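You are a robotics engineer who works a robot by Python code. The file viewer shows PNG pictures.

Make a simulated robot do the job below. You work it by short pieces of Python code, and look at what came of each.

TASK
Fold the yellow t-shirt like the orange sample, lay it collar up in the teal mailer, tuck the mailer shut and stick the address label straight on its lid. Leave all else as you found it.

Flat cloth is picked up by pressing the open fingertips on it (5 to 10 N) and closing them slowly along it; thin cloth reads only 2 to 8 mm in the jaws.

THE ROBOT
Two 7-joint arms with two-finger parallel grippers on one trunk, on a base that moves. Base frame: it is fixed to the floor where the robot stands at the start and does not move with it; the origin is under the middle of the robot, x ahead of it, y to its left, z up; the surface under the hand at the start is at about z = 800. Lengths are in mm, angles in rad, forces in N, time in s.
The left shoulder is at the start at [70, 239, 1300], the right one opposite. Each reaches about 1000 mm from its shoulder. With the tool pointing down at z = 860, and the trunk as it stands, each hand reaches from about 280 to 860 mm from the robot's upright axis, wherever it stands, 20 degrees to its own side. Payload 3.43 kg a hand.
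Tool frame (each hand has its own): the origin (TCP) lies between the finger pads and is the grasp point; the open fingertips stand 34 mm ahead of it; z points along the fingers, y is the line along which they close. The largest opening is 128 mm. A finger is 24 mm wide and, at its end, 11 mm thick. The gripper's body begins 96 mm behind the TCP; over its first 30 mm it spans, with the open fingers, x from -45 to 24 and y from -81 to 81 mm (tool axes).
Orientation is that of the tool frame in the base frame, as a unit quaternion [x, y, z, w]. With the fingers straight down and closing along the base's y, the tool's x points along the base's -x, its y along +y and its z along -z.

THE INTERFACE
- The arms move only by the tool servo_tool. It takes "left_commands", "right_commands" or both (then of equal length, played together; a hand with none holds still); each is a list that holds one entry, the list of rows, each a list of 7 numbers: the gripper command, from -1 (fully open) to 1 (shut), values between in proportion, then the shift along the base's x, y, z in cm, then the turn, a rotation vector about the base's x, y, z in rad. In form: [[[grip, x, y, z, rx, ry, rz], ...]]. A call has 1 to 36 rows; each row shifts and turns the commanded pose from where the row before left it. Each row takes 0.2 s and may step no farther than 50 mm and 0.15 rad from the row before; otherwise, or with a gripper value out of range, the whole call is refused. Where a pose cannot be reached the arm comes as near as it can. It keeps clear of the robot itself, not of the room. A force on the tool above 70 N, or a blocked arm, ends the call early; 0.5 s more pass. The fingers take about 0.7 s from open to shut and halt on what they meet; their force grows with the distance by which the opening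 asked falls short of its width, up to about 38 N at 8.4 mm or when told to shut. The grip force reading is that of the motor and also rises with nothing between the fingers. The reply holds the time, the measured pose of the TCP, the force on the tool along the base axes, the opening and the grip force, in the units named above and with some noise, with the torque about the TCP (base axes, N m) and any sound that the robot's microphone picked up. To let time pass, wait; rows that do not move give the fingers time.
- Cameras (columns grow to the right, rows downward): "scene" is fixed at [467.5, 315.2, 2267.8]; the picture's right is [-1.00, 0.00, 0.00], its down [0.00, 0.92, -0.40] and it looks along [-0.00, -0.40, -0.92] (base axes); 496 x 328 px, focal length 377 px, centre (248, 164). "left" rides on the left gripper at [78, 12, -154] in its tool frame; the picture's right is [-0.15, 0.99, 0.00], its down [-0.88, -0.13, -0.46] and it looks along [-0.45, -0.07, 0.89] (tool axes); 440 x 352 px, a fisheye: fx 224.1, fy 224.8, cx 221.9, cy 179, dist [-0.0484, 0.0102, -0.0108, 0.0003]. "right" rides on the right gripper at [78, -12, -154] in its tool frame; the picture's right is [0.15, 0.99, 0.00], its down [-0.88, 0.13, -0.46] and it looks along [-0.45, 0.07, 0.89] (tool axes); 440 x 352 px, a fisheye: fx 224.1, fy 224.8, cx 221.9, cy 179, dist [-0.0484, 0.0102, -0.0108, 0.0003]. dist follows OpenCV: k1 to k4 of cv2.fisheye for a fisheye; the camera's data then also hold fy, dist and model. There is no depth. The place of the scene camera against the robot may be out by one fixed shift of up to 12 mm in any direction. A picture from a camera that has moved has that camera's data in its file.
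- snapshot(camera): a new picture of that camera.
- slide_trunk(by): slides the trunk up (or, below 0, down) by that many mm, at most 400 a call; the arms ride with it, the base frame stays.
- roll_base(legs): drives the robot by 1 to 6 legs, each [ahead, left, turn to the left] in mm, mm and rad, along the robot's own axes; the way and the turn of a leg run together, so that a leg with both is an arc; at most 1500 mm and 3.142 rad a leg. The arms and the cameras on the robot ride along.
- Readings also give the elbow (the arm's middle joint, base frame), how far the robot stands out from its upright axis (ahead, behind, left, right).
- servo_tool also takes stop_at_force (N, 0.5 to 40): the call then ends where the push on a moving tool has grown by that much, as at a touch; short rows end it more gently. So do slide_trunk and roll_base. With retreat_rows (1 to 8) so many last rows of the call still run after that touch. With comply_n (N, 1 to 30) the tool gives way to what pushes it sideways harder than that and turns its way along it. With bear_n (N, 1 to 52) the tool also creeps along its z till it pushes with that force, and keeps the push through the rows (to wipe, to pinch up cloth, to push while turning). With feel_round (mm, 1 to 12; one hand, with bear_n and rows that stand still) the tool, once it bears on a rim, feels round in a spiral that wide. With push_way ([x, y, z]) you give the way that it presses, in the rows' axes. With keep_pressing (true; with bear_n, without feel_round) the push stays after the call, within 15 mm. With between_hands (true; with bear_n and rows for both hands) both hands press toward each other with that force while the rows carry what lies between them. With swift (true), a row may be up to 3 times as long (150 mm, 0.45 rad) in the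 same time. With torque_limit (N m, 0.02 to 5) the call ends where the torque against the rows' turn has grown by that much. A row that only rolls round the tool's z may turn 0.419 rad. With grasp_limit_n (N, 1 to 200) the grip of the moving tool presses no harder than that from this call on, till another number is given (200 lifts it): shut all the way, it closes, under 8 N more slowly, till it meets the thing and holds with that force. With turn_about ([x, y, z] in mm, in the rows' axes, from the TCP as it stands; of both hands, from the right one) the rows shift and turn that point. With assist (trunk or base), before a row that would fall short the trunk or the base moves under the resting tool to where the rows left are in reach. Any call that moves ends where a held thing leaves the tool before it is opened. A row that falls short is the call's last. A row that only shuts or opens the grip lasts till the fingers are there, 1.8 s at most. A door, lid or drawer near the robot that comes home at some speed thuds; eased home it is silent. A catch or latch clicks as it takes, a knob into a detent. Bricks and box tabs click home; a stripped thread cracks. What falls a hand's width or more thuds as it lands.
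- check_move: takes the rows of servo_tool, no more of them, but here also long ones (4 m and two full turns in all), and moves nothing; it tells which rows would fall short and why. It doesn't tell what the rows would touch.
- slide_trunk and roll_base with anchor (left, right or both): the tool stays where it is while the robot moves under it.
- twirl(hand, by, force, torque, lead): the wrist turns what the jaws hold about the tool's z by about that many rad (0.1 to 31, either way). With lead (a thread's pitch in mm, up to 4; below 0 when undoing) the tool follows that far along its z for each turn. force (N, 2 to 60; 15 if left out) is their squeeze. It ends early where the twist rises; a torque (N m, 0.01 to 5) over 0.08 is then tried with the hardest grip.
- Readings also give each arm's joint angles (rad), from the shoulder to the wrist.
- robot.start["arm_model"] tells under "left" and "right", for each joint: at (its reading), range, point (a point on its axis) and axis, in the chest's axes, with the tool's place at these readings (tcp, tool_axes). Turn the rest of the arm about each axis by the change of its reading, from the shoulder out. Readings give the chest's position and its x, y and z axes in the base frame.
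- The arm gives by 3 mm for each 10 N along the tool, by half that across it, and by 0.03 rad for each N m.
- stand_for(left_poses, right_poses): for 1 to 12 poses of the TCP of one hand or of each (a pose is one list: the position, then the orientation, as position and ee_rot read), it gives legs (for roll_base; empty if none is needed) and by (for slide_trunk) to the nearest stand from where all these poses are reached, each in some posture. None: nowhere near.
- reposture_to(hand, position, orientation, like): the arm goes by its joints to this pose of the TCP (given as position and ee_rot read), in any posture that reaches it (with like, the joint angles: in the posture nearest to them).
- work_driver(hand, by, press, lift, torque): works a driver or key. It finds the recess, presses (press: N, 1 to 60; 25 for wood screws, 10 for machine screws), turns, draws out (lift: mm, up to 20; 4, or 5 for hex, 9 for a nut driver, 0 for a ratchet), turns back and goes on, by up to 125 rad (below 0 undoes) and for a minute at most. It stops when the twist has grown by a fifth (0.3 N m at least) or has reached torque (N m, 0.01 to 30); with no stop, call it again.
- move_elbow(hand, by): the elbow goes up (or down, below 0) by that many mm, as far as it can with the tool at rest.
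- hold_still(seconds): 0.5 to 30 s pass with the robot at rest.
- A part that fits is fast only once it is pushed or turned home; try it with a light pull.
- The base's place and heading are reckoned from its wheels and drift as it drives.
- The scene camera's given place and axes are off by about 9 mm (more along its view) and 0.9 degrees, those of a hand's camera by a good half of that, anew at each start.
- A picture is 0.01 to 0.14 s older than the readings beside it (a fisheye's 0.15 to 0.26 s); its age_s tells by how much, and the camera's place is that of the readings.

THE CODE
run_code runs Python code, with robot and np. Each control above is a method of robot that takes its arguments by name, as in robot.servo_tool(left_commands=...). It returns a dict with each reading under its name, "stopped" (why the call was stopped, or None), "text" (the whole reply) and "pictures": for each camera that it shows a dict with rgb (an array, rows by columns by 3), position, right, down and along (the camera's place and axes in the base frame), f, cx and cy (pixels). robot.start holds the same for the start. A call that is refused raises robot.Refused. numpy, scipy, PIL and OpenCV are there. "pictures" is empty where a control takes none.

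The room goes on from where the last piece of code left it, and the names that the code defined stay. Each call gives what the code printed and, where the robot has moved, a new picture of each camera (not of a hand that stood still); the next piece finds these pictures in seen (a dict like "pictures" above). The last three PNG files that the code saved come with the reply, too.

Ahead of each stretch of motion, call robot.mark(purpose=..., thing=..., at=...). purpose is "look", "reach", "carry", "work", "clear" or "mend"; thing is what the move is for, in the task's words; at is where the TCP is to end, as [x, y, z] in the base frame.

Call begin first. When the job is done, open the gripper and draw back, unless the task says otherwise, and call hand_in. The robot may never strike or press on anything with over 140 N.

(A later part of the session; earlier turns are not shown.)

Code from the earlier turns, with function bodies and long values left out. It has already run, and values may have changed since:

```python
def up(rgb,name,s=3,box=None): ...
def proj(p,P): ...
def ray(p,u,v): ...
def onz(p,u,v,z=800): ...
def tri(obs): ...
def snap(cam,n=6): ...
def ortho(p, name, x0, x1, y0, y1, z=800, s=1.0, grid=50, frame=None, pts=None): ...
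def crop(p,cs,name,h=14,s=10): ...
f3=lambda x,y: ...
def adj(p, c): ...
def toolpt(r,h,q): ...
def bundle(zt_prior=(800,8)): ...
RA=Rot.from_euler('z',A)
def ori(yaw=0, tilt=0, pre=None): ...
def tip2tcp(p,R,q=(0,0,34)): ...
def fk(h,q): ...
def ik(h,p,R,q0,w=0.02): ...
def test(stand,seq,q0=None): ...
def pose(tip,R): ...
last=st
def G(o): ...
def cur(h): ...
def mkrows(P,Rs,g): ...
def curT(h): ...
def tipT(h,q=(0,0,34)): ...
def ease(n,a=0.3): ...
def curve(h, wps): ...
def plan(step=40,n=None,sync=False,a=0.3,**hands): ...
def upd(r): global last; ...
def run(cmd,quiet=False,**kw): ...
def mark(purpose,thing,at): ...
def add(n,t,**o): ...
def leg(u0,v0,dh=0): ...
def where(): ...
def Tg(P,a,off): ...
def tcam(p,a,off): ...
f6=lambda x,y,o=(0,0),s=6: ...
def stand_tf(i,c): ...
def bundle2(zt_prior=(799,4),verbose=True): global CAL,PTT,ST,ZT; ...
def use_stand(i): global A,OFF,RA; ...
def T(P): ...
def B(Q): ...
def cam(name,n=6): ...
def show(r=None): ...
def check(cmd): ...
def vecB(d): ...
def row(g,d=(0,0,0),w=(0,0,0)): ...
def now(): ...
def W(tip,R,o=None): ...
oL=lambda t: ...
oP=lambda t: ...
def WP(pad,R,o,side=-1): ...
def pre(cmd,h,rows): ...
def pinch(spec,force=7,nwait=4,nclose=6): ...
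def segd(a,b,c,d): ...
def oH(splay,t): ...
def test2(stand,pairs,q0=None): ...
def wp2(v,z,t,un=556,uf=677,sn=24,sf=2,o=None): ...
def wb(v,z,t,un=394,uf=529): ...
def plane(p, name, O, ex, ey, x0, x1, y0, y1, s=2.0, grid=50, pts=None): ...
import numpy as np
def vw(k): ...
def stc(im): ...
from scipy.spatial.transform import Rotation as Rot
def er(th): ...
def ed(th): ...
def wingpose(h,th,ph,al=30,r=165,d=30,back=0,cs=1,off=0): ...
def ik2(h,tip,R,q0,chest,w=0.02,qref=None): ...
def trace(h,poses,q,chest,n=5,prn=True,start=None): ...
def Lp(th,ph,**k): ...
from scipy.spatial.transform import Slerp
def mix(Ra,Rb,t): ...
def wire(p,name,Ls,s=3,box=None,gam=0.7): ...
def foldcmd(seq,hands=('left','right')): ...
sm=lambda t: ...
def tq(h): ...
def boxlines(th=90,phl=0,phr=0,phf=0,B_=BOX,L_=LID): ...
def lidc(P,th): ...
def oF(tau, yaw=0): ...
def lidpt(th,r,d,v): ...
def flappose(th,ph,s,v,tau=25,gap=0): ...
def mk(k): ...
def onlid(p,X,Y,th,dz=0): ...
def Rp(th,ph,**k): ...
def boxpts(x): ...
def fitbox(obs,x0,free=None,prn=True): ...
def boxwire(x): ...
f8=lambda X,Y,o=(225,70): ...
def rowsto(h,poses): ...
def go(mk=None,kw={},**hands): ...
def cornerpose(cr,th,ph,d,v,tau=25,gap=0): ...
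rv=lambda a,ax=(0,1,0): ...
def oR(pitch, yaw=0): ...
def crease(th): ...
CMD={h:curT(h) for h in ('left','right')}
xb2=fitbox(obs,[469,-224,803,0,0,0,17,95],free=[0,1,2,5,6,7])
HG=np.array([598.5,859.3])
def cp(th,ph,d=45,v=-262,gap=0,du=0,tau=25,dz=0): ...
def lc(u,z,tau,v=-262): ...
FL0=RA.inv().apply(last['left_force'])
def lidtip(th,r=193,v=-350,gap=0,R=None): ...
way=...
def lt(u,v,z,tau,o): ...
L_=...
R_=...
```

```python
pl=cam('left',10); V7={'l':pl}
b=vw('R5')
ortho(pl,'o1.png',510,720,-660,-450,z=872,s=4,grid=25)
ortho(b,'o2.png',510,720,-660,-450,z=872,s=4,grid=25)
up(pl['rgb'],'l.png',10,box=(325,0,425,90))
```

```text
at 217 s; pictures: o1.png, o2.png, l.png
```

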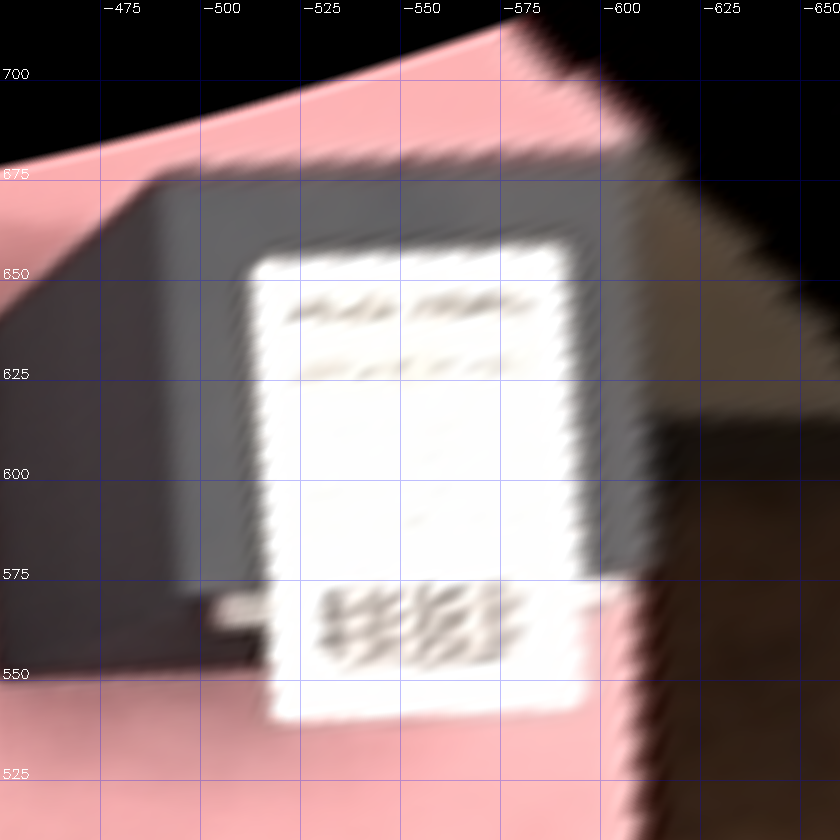

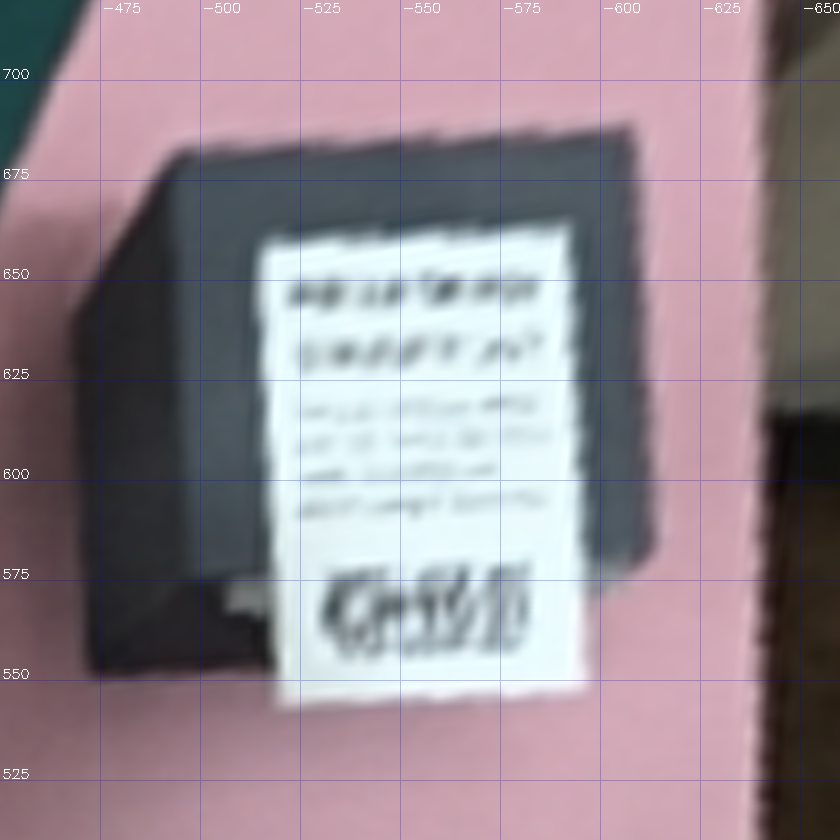

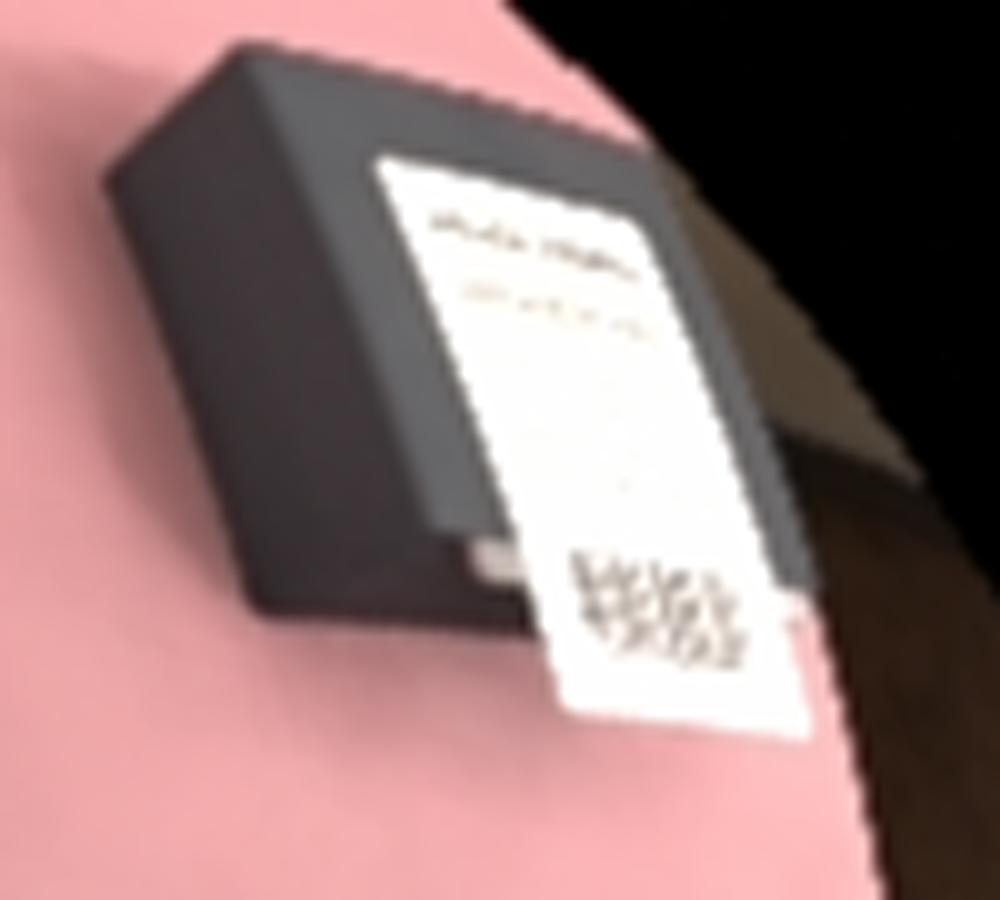

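```python
def oLab(pitch,yaw=0):
    p,y=np.radians(pitch),np.radians(yaw)
    z=np.array([np.cos(p)*np.cos(y),np.cos(p)*np.sin(y),-np.sin(p)]); x=np.array([np.sin(y),-np.cos(y),0])
    return Rot.from_matrix(np.c_[x,np.cross(z,x),z])
A_=lambda *a: np.array(a,float)
poses=[('lift',(A_(410,-380,905),mix(oR(25,45),oLab(10,2.7),0.2))),('pre',(A_(515,-558,880),oLab(10,2.7))),('grip',(A_(560,-557,872),oLab(10,2.7))),('up',(A_(530,-557,920),oLab(14,2.7))),('mid',(A_(450,-400,920),oLab(14,0))),('over',(A_(432,-227,900),oLab(14,-0.5))),('down',(A_(432,-227,872),oLab(14,-0.5))),('out',(A_(400,-227,875),oLab(14,-0.5))),('away',(A_(370,-330,900),oLab(14,15)))]
ch=np.array([-108,-210,T(last['chest position'])[2]])
for d in ([0,0,0],[-80,0,0]):
    print(d); trace('right',poses,np.array(last['right_joint angles']),ch+d,start=(tipT('right'),curT('right')[1]))
print(last['stands out'])
CMD['right']=(CMD['right'][0],CMD['right'][1])
c={'right_commands':[rowsto('right',[(p,R,0) for nm,(p,R) in poses])]}
print(robot.check_move(**c)['text'])
```

```text
[0, 0, 0]
  lift       e 0 a 0.0 q [ 1.08  1.08 -1.98  2.29 -0.52 -0.74  1.35] elbow [ 153. -811. 1187.] wrist [ 214. -518. 1030.]
  pre        e 0 a 0.0 q [ 1.06  1.   -2.13  1.93 -0.85 -1.24  0.71] elbow [ 171. -794. 1169.] wrist [ 249. -571.  927.]
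  grip       e 0 a 0.0 q [ 1.09  0.94 -2.11  1.81 -0.81 -1.17  0.75] elbow [ 192. -778. 1165.] wrist [ 294. -570.  919.]
  up         e 0 a 0.0 q [ 1.19  1.06 -2.12  2.04 -0.69 -1.15  0.6 ] elbow [ 168. -807. 1204.] wrist [ 268. -569.  985.]
  mid        e 0 a 0.0 q [ 1.01  0.72 -2.07  2.25 -0.61 -1.7   0.36] elbow [ 238. -709. 1114.] wrist [ 188. -400.  985.]
  over       e 0 a 0.0 q [ 0.89  0.28 -1.96  2.05 -0.53 -1.92  0.24] elbow [ 277. -538. 1035.] wrist [ 170. -225.  965.]
  down       e 0 a 0.0 q [ 0.86  0.28 -1.98  1.98 -0.56 -1.88  0.28] elbow [ 268. -536. 1024.] wrist [ 170. -225.  937.]
  out        e 0 a 0.0 q [ 0.83  0.26 -2.01  2.03 -0.6  -1.96  0.26] elbow [ 260. -532. 1014.] wrist [ 138. -225.  940.]
  away       e 0 a 0.0 q [ 0.99  0.64 -2.28  2.3  -0.81 -1.69  0.34] elbow [ 245. -683. 1093.] wrist [ 117. -398.  965.]
[-80, 0, 0]
  lift       e 0 a 0.0 q [ 1.22  0.99 -2.02  2.11 -0.45 -0.62  1.43] elbow [ 116. -790. 1206.] wrist [ 214. -518. 1030.]
  pre        e 0 a 0.0 q [ 1.21  0.88 -2.22  1.75 -0.75 -1.15  0.83] elbow [ 143. -762. 1185.] wrist [ 249. -571.  927.]
  grip       e 0 a 0.0 q [ 1.21  0.81 -2.2   1.6  -0.73 -1.07  0.88] elbow [ 164. -741. 1179.] wrist [ 294. -570.  919.]
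  up         e 0 a 0.0 q [ 1.34  0.92 -2.23  1.84 -0.6  -1.06  0.72] elbow [ 144. -774. 1224.] wrist [ 268. -569.  985.]
  mid        e 0 a 0.0 q [ 1.21  0.65 -2.16  2.08 -0.45 -1.57  0.51] elbow [ 204. -687. 1164.] wrist [ 188. -400.  985.]
  over       e 0 a 0.0 q [ 1.08  0.25 -2.04  1.91 -0.33 -1.79  0.42] elbow [ 243. -528. 1097.] wrist [ 170. -225.  965.]
  down       e 0 a 0.0 q [ 1.05  0.24 -2.06  1.84 -0.36 -1.75  0.45] elbow [ 236. -523. 1082.] wrist [ 170. -225.  937.]
  out        e 0 a 0.0 q [ 1.02  0.24 -2.08  1.91 -0.39 -1.84  0.44] elbow [ 230. -522. 1073.] wrist [ 138. -225.  940.]
  away       e 0 a 0.0 q [ 1.18  0.59 -2.33  2.18 -0.65 -1.58  0.51] elbow [ 211. -667. 1148.] wrist [ 117. -398.  965.]
[580.0, 300.0, 360.0, 670.0]
every row is in reach
at 217 s; pictures: scene
```

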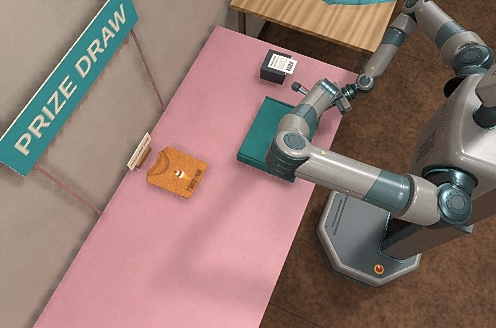

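```python
from scipy.interpolate import PchipInterpolator
def path(h,wps,g0,step=35,rot=0.135,a=0.25,n=None):
    p,R=CMD[h]; tip=p+R.apply([0,0,34])
    Ps=np.array([tip]+[w[0] for w in wps],float); Rs=[R]+[w[1] for w in wps]; gs=[g0]+[w[2] for w in wps]
    cost=[max(np.linalg.norm(Ps[i+1]-Ps[i])/step,(Rs[i+1]*Rs[i].inv()).magnitude()/rot,0.05) for i in range(len(wps))]
    k=np.r_[0,np.cumsum(cost)]; tot=k[-1]; k/=tot
    t=np.linspace(0,1,401); v=np.minimum(1,np.minimum(t,1-t)/a+0.25); s=np.r_[0,np.cumsum((v[1:]+v[:-1])/2)]; mean=s[-1]/400; s/=s[-1]
    n=n or int(np.ceil(tot/mean)); ss=np.clip(np.interp(np.linspace(0,1,n+1)[1:],t,s),0,1)
    return list(zip(PchipInterpolator(k,Ps)(ss),Slerp(k,Rot.concatenate(Rs))(ss),np.interp(ss,k,gs)))
Ra=CMD['right'][1]; Rg=oLab(10,2.7); gtip=A_(560,-556.7,872)
zg=Rg.as_matrix()[:,2]
R_=path('right',[(A_(408,-352,888),mix(Ra,Rg,0.08),1),(A_(415,-420,905),mix(Ra,Rg,0.4),G(8)),(A_(460,-520,895),mix(Ra,Rg,0.8),G(22)),(gtip-45*zg,Rg,G(26))],1,rot=0.145)
print(len(R_))
if go(('reach','address label',tip2tcp(gtip,Rg)),right=R_):
    pr=cam('right',8); pl=cam('left',8); ps=cam('scene',6)
    LAB=[[(546.4,-596.1,872),(543.1,-519.3,872),(657.7,-513.3,872),(661.7,-590.1,872),(546.4,-596.1,872)]]
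    wire(pr,'r.png',LAB,s=3,gam=0.9); wire(pl,'l.png',LAB,s=3,gam=1.0)
```

```text
13
13 rows: every row is in reach
t 220.1 stopped: None
  left tcp [ 419.7 -227.4 1017.4] tip [ 428.5 -227.6  984.5] z [ 0.26 -0.   -0.97] y [-0. -1.  0.] open 49.8 gf 0.1 F [-0.3 -0.  -0.9] q [ 1.78  0.19 -1.98  1.99 -1.8   1.2   1.84]
  right tcp [ 482.5 -560.5  885.8] tip [ 516.  -558.8  879.9] z [ 0.98  0.05 -0.17] y [-0.17 -0.01 -0.98] open 25.1 gf 0.1 F [2.7 3.8 0.2] q [ 1.08  1.01 -2.15  1.95 -0.85 -1.26  0.71]
at 220 s; pictures: scene, right, r.png, l.png
```

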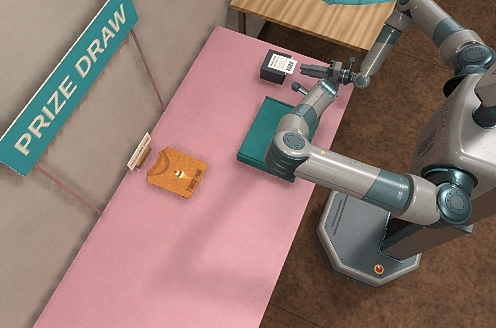

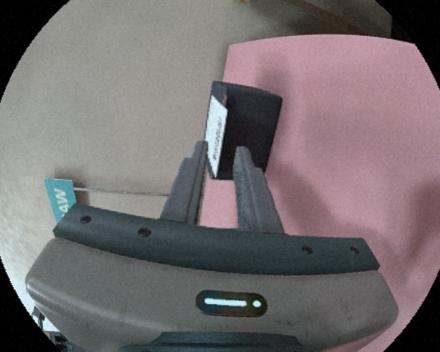

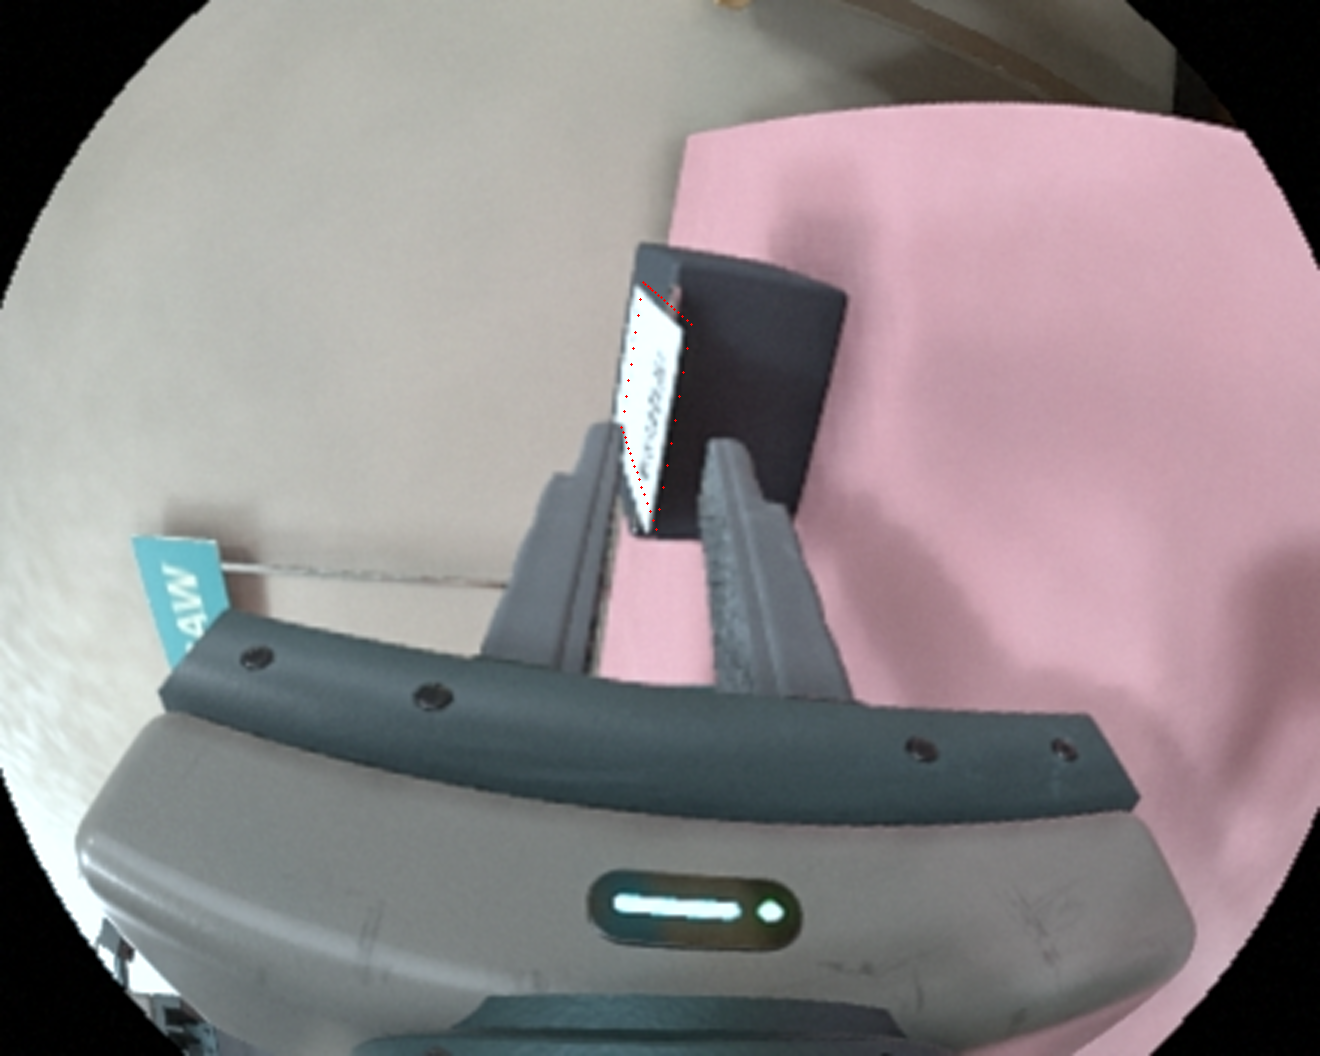

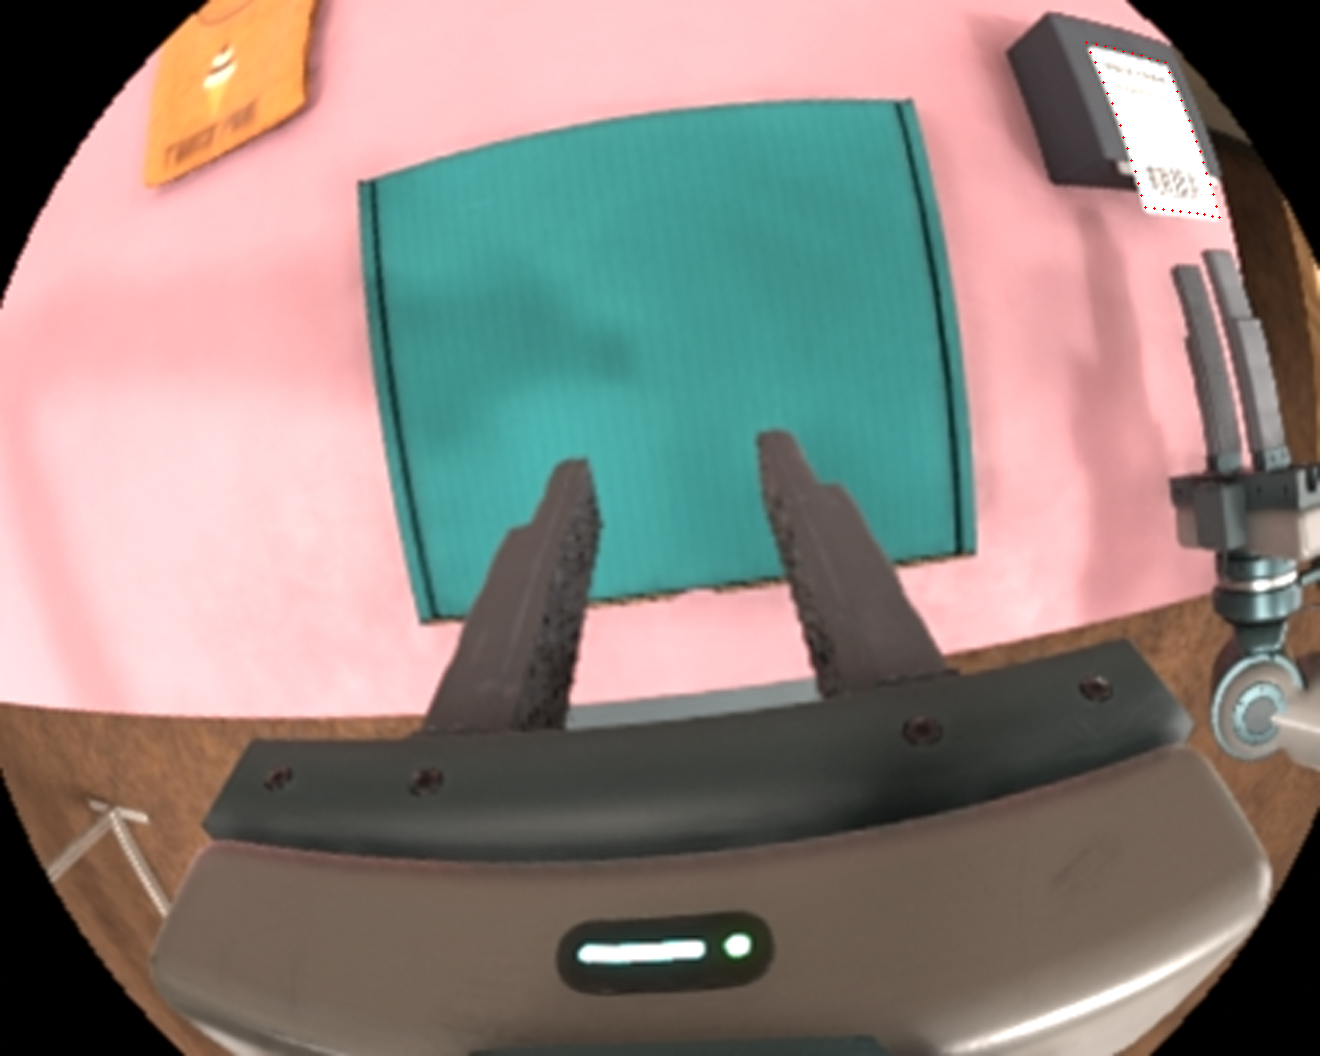

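```python
NR=tri([(pr,)+tuple(f3(684,328)),(pl,)+tuple(f3(1217,219))]); NL=tri([(pr,)+tuple(f3(648,533)),(pl,)+tuple(f3(1145,212))]); FR=tri([(pr,)+tuple(f3(637,287)),(pl,)+tuple(f3(1168,66))])
print(NR,NL,FR)
for q in ((0,16,34),(0,-16,34)):
    print(q,np.round(tipT('right',q),1),(proj(pl,tipT('right',q))+0.5)*3-0.5)
for q in ((12,12.5,34),(12,-12.5,34)):
    print(q,(proj(pr,tipT('right',q))+0.5)*3-0.5)
up(pl['rgb'],'l.png',12,box=(360,40,430,110)); up(pr['rgb'],'r.png',10,box=(185,75,265,185))
```

```text
(array([ 544.797, -593.636,  873.268]), [array([1.1, 1.1]), array([ 0.5, -0.2])]) (array([ 540.22 , -518.085,  874.236]), [array([0.8, 1. ]), array([ 0.5, -0.4])]) (array([ 656.781, -588.208,  875.483]), [array([-0.1, -0.1]), array([-0.1,  0. ])])
(0, 16, 34) [ 513.2 -559.   864.2] [1188.718  261.643]
(0, -16, 34) [ 518.7 -558.7  895.7] [1216.498  247.557]
(12, 12.5, 34) [711.462 431.207]
(12, -12.5, 34) [628.67  418.829]
at 220 s; pictures: l.png, r.png
```

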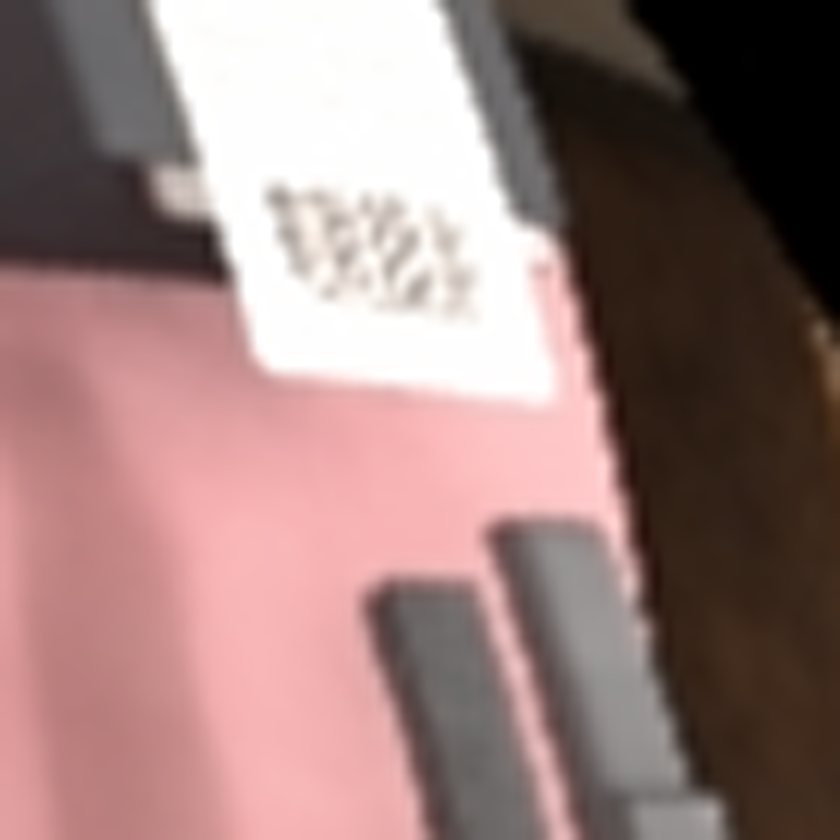

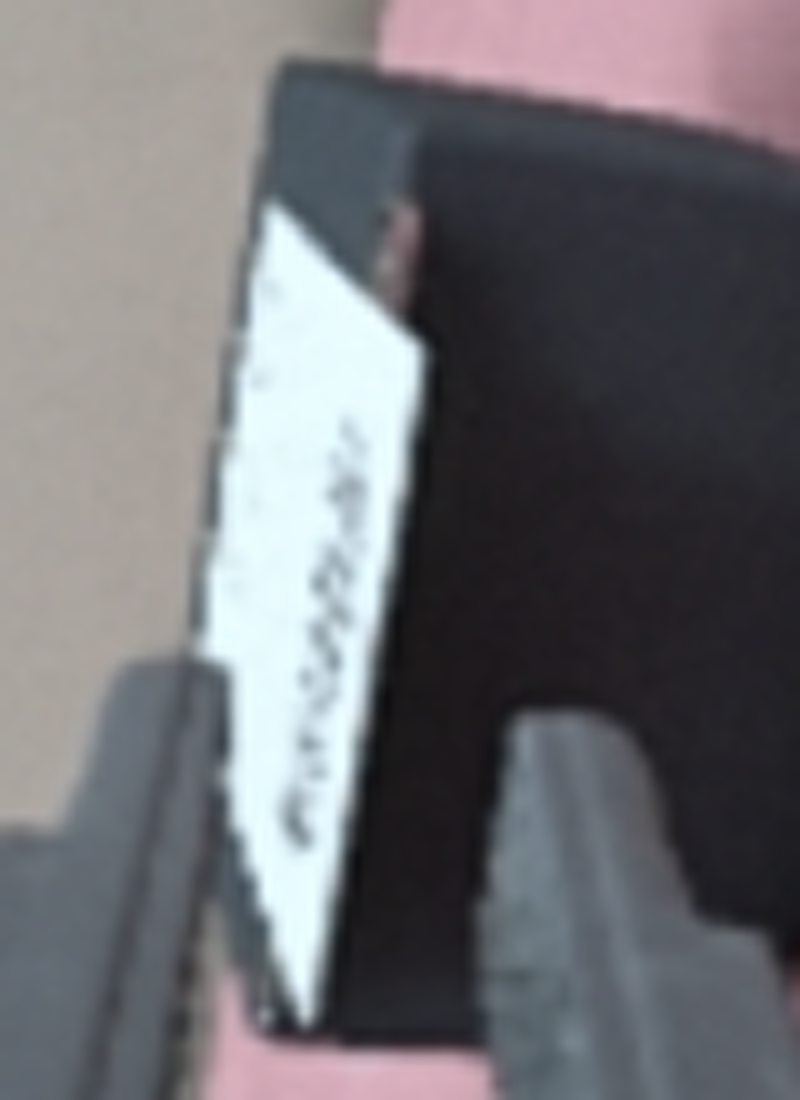

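```python
Rg=oLab(7,2.8)
R_=[(A_(526,-557.9,878),oLab(9,2.8),G(25)),(A_(541,-557,875.5),oLab(7.8,2.8),G(24)),(A_(554,-556.3,874),Rg,G(22)),(A_(561,-556,874),Rg,G(18)),(A_(561.5,-556,875.5),Rg,G(13)),(A_(561.5,-556,877),Rg,1),(A_(561.5,-556,877),Rg,1)]
FR0=RA.inv().apply(last['right_force'])
if go(('reach','address label',tip2tcp(*R_[-1][:2])),right=R_):
    print('dF right',np.round(RA.inv().apply(last['right_force'])-FR0,1),tq('right'))
    pr=cam('right',8); pl=cam('left',8); ps=cam('scene',6)
    up(pl['rgb'],'l.png',10,box=(330,0,440,120)); up(pr['rgb'],'r.png',6,box=(160,60,300,230))
```

```text
7 rows: every row is in reach
t 221.6 stopped: None
  left tcp [ 419.2 -227.3 1017.8] tip [ 428.  -227.5  985. ] z [ 0.26 -0.   -0.97] y [-0. -1.  0.] open 49.8 gf 0.0 F [-0.6  0.2 -1.1] q [ 1.78  0.19 -1.98  1.99 -1.8   1.2   1.84]
  right tcp [ 528.7 -556.5  881.9] tip [ 562.4 -554.7  877.9] z [ 0.99  0.05 -0.12] y [-0.12 -0.   -0.99] open 0.2 gf 16.1 F [3.  3.1 2.3] q [ 1.08  0.94 -2.12  1.81 -0.86 -1.23  0.78]
dF right [ 0.3 -0.6  2.1] [-0.04 -0.18 -0.53]
at 222 s; pictures: scene, right, l.png, r.png
```

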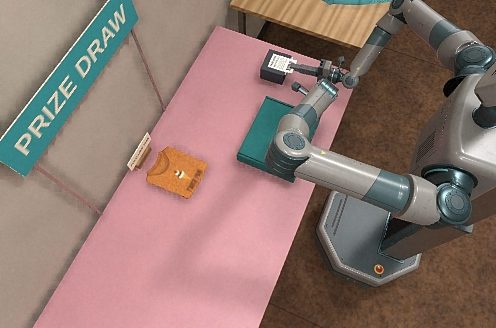

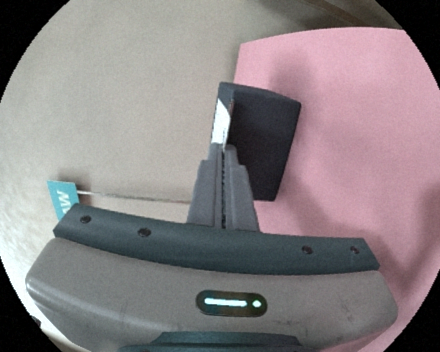

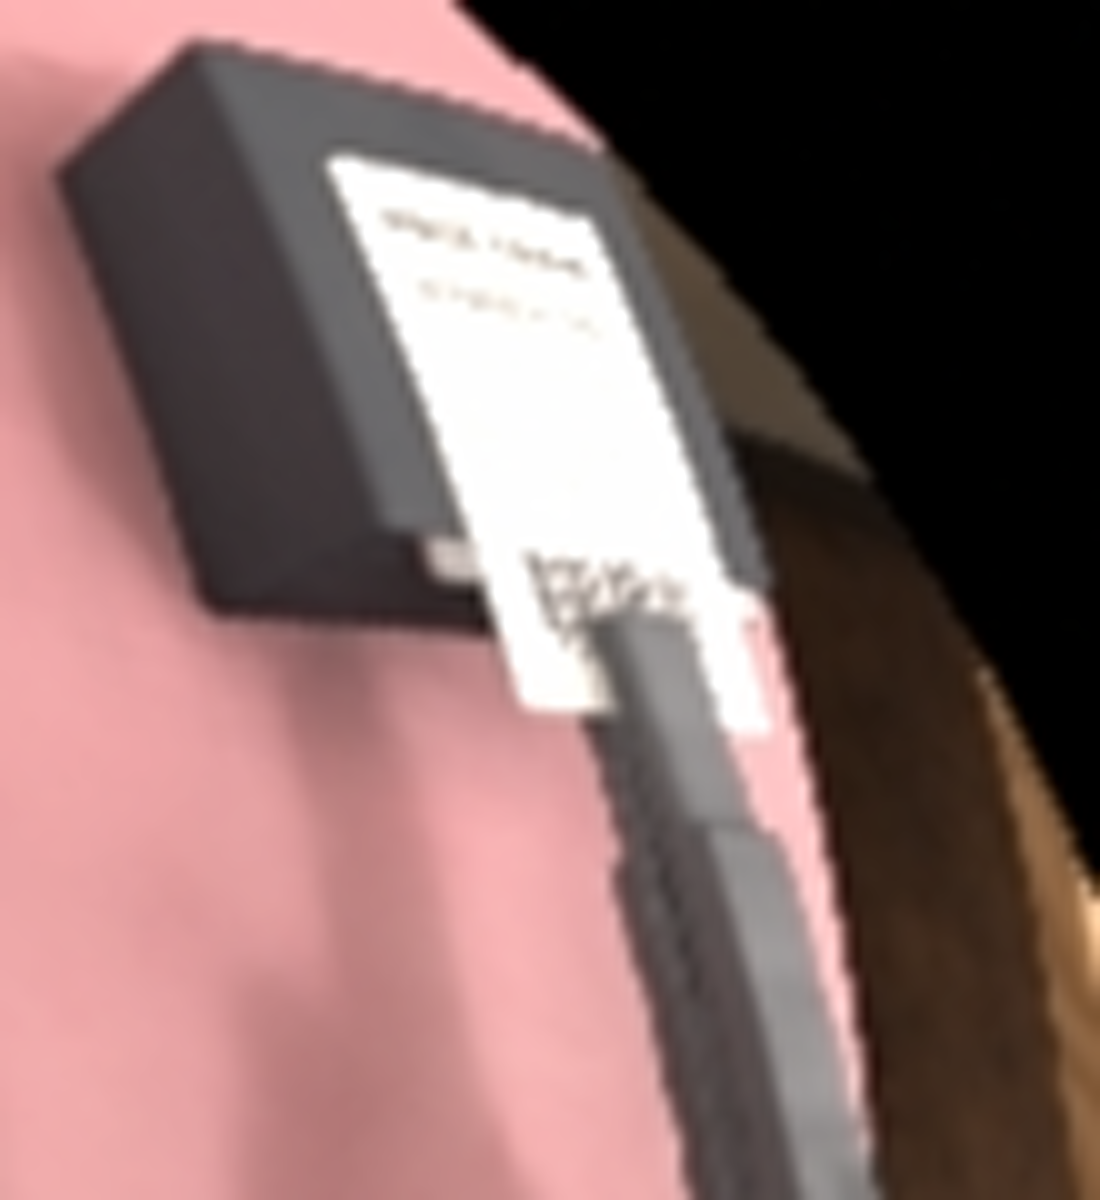

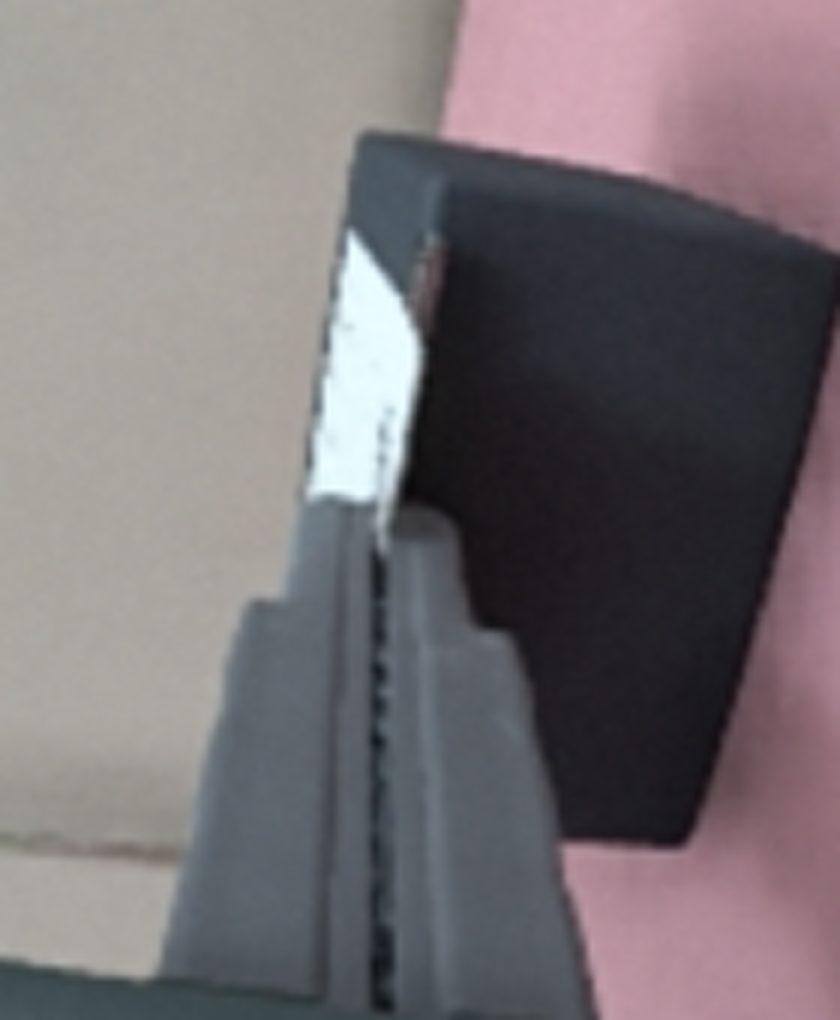

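```python
FR0=RA.inv().apply(last['right_force'])
R_=[(A_(562,-556,882),Rg,1),(A_(563,-556,890),oLab(8,2.8),1),(A_(564.5,-555.9,899),oLab(9,2.8),1),(A_(566,-555.8,908),oLab(10,2.8),1)]
if go(('work','address label',tip2tcp(*R_[-1][:2])),kw=dict(stop_at_force=6),right=R_):
    print('dF right',np.round(RA.inv().apply(last['right_force'])-FR0,1),tq('right'))
    pr=cam('right',8); pl=cam('left',8); ps=cam('scene',6)
    up(pl['rgb'],'l.png',10,box=(330,0,440,120)); up(pr['rgb'],'r.png',6,box=(160,60,320,230))
```

```text
4 rows: every row is in reach
t 223.5 stopped: None
  left tcp [ 419.6 -227.5 1017.4] tip [ 428.4 -227.6  984.5] z [ 0.26 -0.   -0.97] y [-0. -1.  0.] open 49.8 gf 0.1 F [-0.4  0.1 -1.2] q [ 1.78  0.19 -1.98  1.99 -1.8   1.2   1.84]
  right tcp [ 533.2 -556.6  914.4] tip [ 566.7 -554.9  908.6] z [ 0.98  0.05 -0.17] y [-0.17 -0.01 -0.99] open 0.4 gf 17.1 F [ 3.3  3.7 -0.5] q [ 1.16  0.99 -2.11  1.92 -0.76 -1.17  0.68]
dF right [ 0.3  0.6 -2.8] [-0.13 -0.03 -0.61]
at 224 s; pictures: scene, right, l.png, r.png
```

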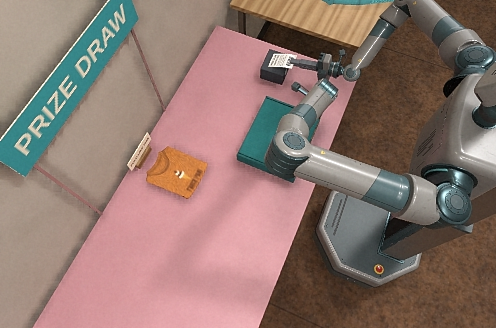

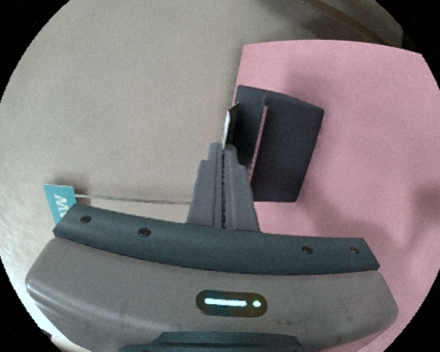

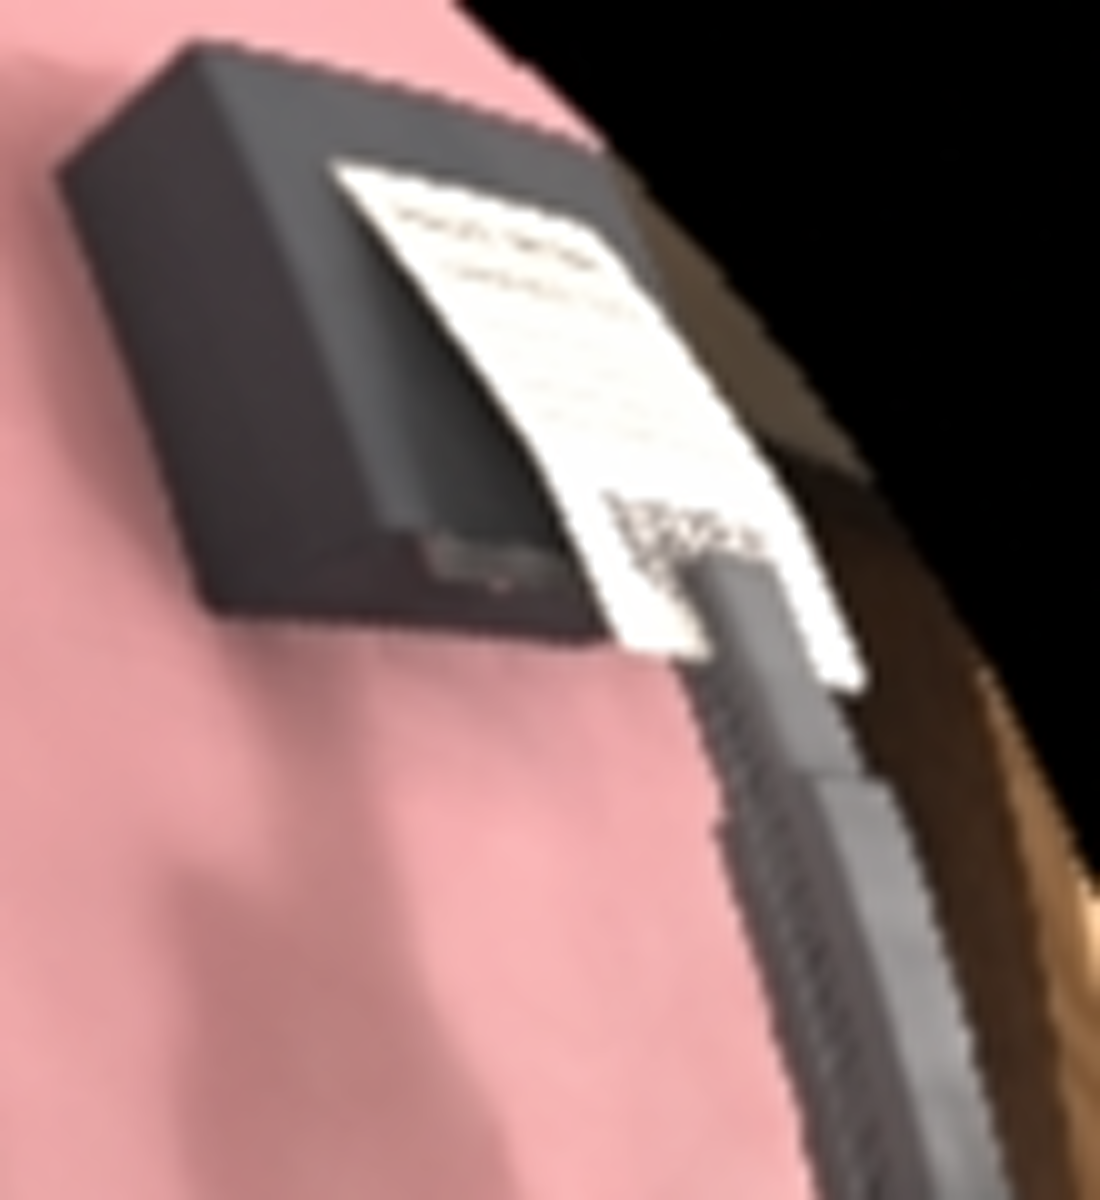

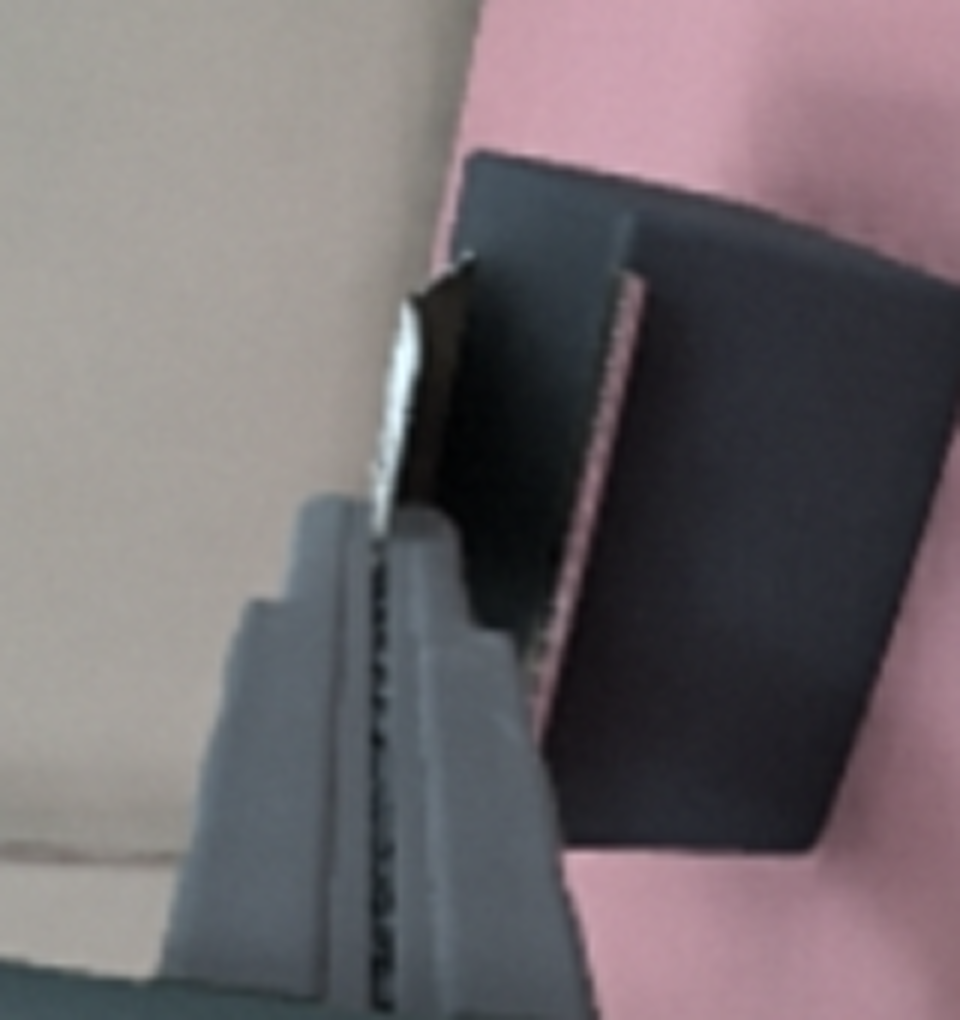

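```python
C4={k:onz(V7['l'],*f3(*xy),859.5) for k,xy in dict(BL=(358,182),BR=(913,99),FR=(977,553),FL=(420,624)).items()}
print({k:np.round(v,1) for k,v in C4.items()})
cen=sum(C4.values())/4
ya=[np.degrees(np.arctan2(*(C4[a]-C4[b])[1::-1])) for a,b in (('BL','FL'),('BR','FR'))]+[np.degrees(np.arctan2(*(C4[a]-C4[b])[1::-1]))-90 for a,b in (('BL','BR'),('FL','FR'))]
print(cen,ya)
R_=[(A_(566,-555.8,916),oLab(10,2.8),1),(A_(565,-555.8,926),oLab(10,2.8),1),(A_(561,-555,937),oLab(10,2.8),1)]
FR0=RA.inv().apply(last['right_force'])
if go(('carry','address label',tip2tcp(A_(437,-226,915),oLab(10,-0.5))),kw=dict(stop_at_force=6),right=R_):
    print('dF right',np.round(RA.inv().apply(last['right_force'])-FR0,1))
    pr=cam('right',6); pl=cam('left',6)
    up(pl['rgb'],'l.png',10,box=(330,0,440,120)); up(pr['rgb'],'r.png',6,box=(160,60,340,230))
```

```text
{'BL': array([604.2, -73.8, 859.5]), 'BR': array([ 603.1, -379.8,  859.5]), 'FR': array([ 352.2, -379.4,  859.5]), 'FL': array([352.3, -72.2, 859.5])}
[ 477.936 -226.284  859.5  ] [np.float64(-0.3528423202571705), np.float64(-0.08454492721412502), np.float64(-0.21538480253279602), np.float64(-0.025873210151800663)]
3 rows: every row is in reach
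t 225.3 stopped: None
  left tcp [ 419.6 -227.5 1017.4] tip [ 428.3 -227.7  984.5] z [ 0.26 -0.   -0.97] y [-0. -1.  0.] open 49.8 gf 0.0 F [-0.3 -0.1 -1. ] q [ 1.78  0.19 -1.98  1.99 -1.8   1.2   1.84]
  right tcp [ 528.3 -556.   942.5] tip [ 561.8 -554.3  936.7] z [ 0.98  0.05 -0.17] y [-0.17 -0.01 -0.99] open 0.4 gf 16.5 F [ 3.4  3.9 -0.1] q [ 1.21  1.03 -2.11  1.99 -0.72 -1.17  0.63]
dF right [0.1 0.2 0.4]
at 225 s; pictures: scene, right, l.png, r.png
```

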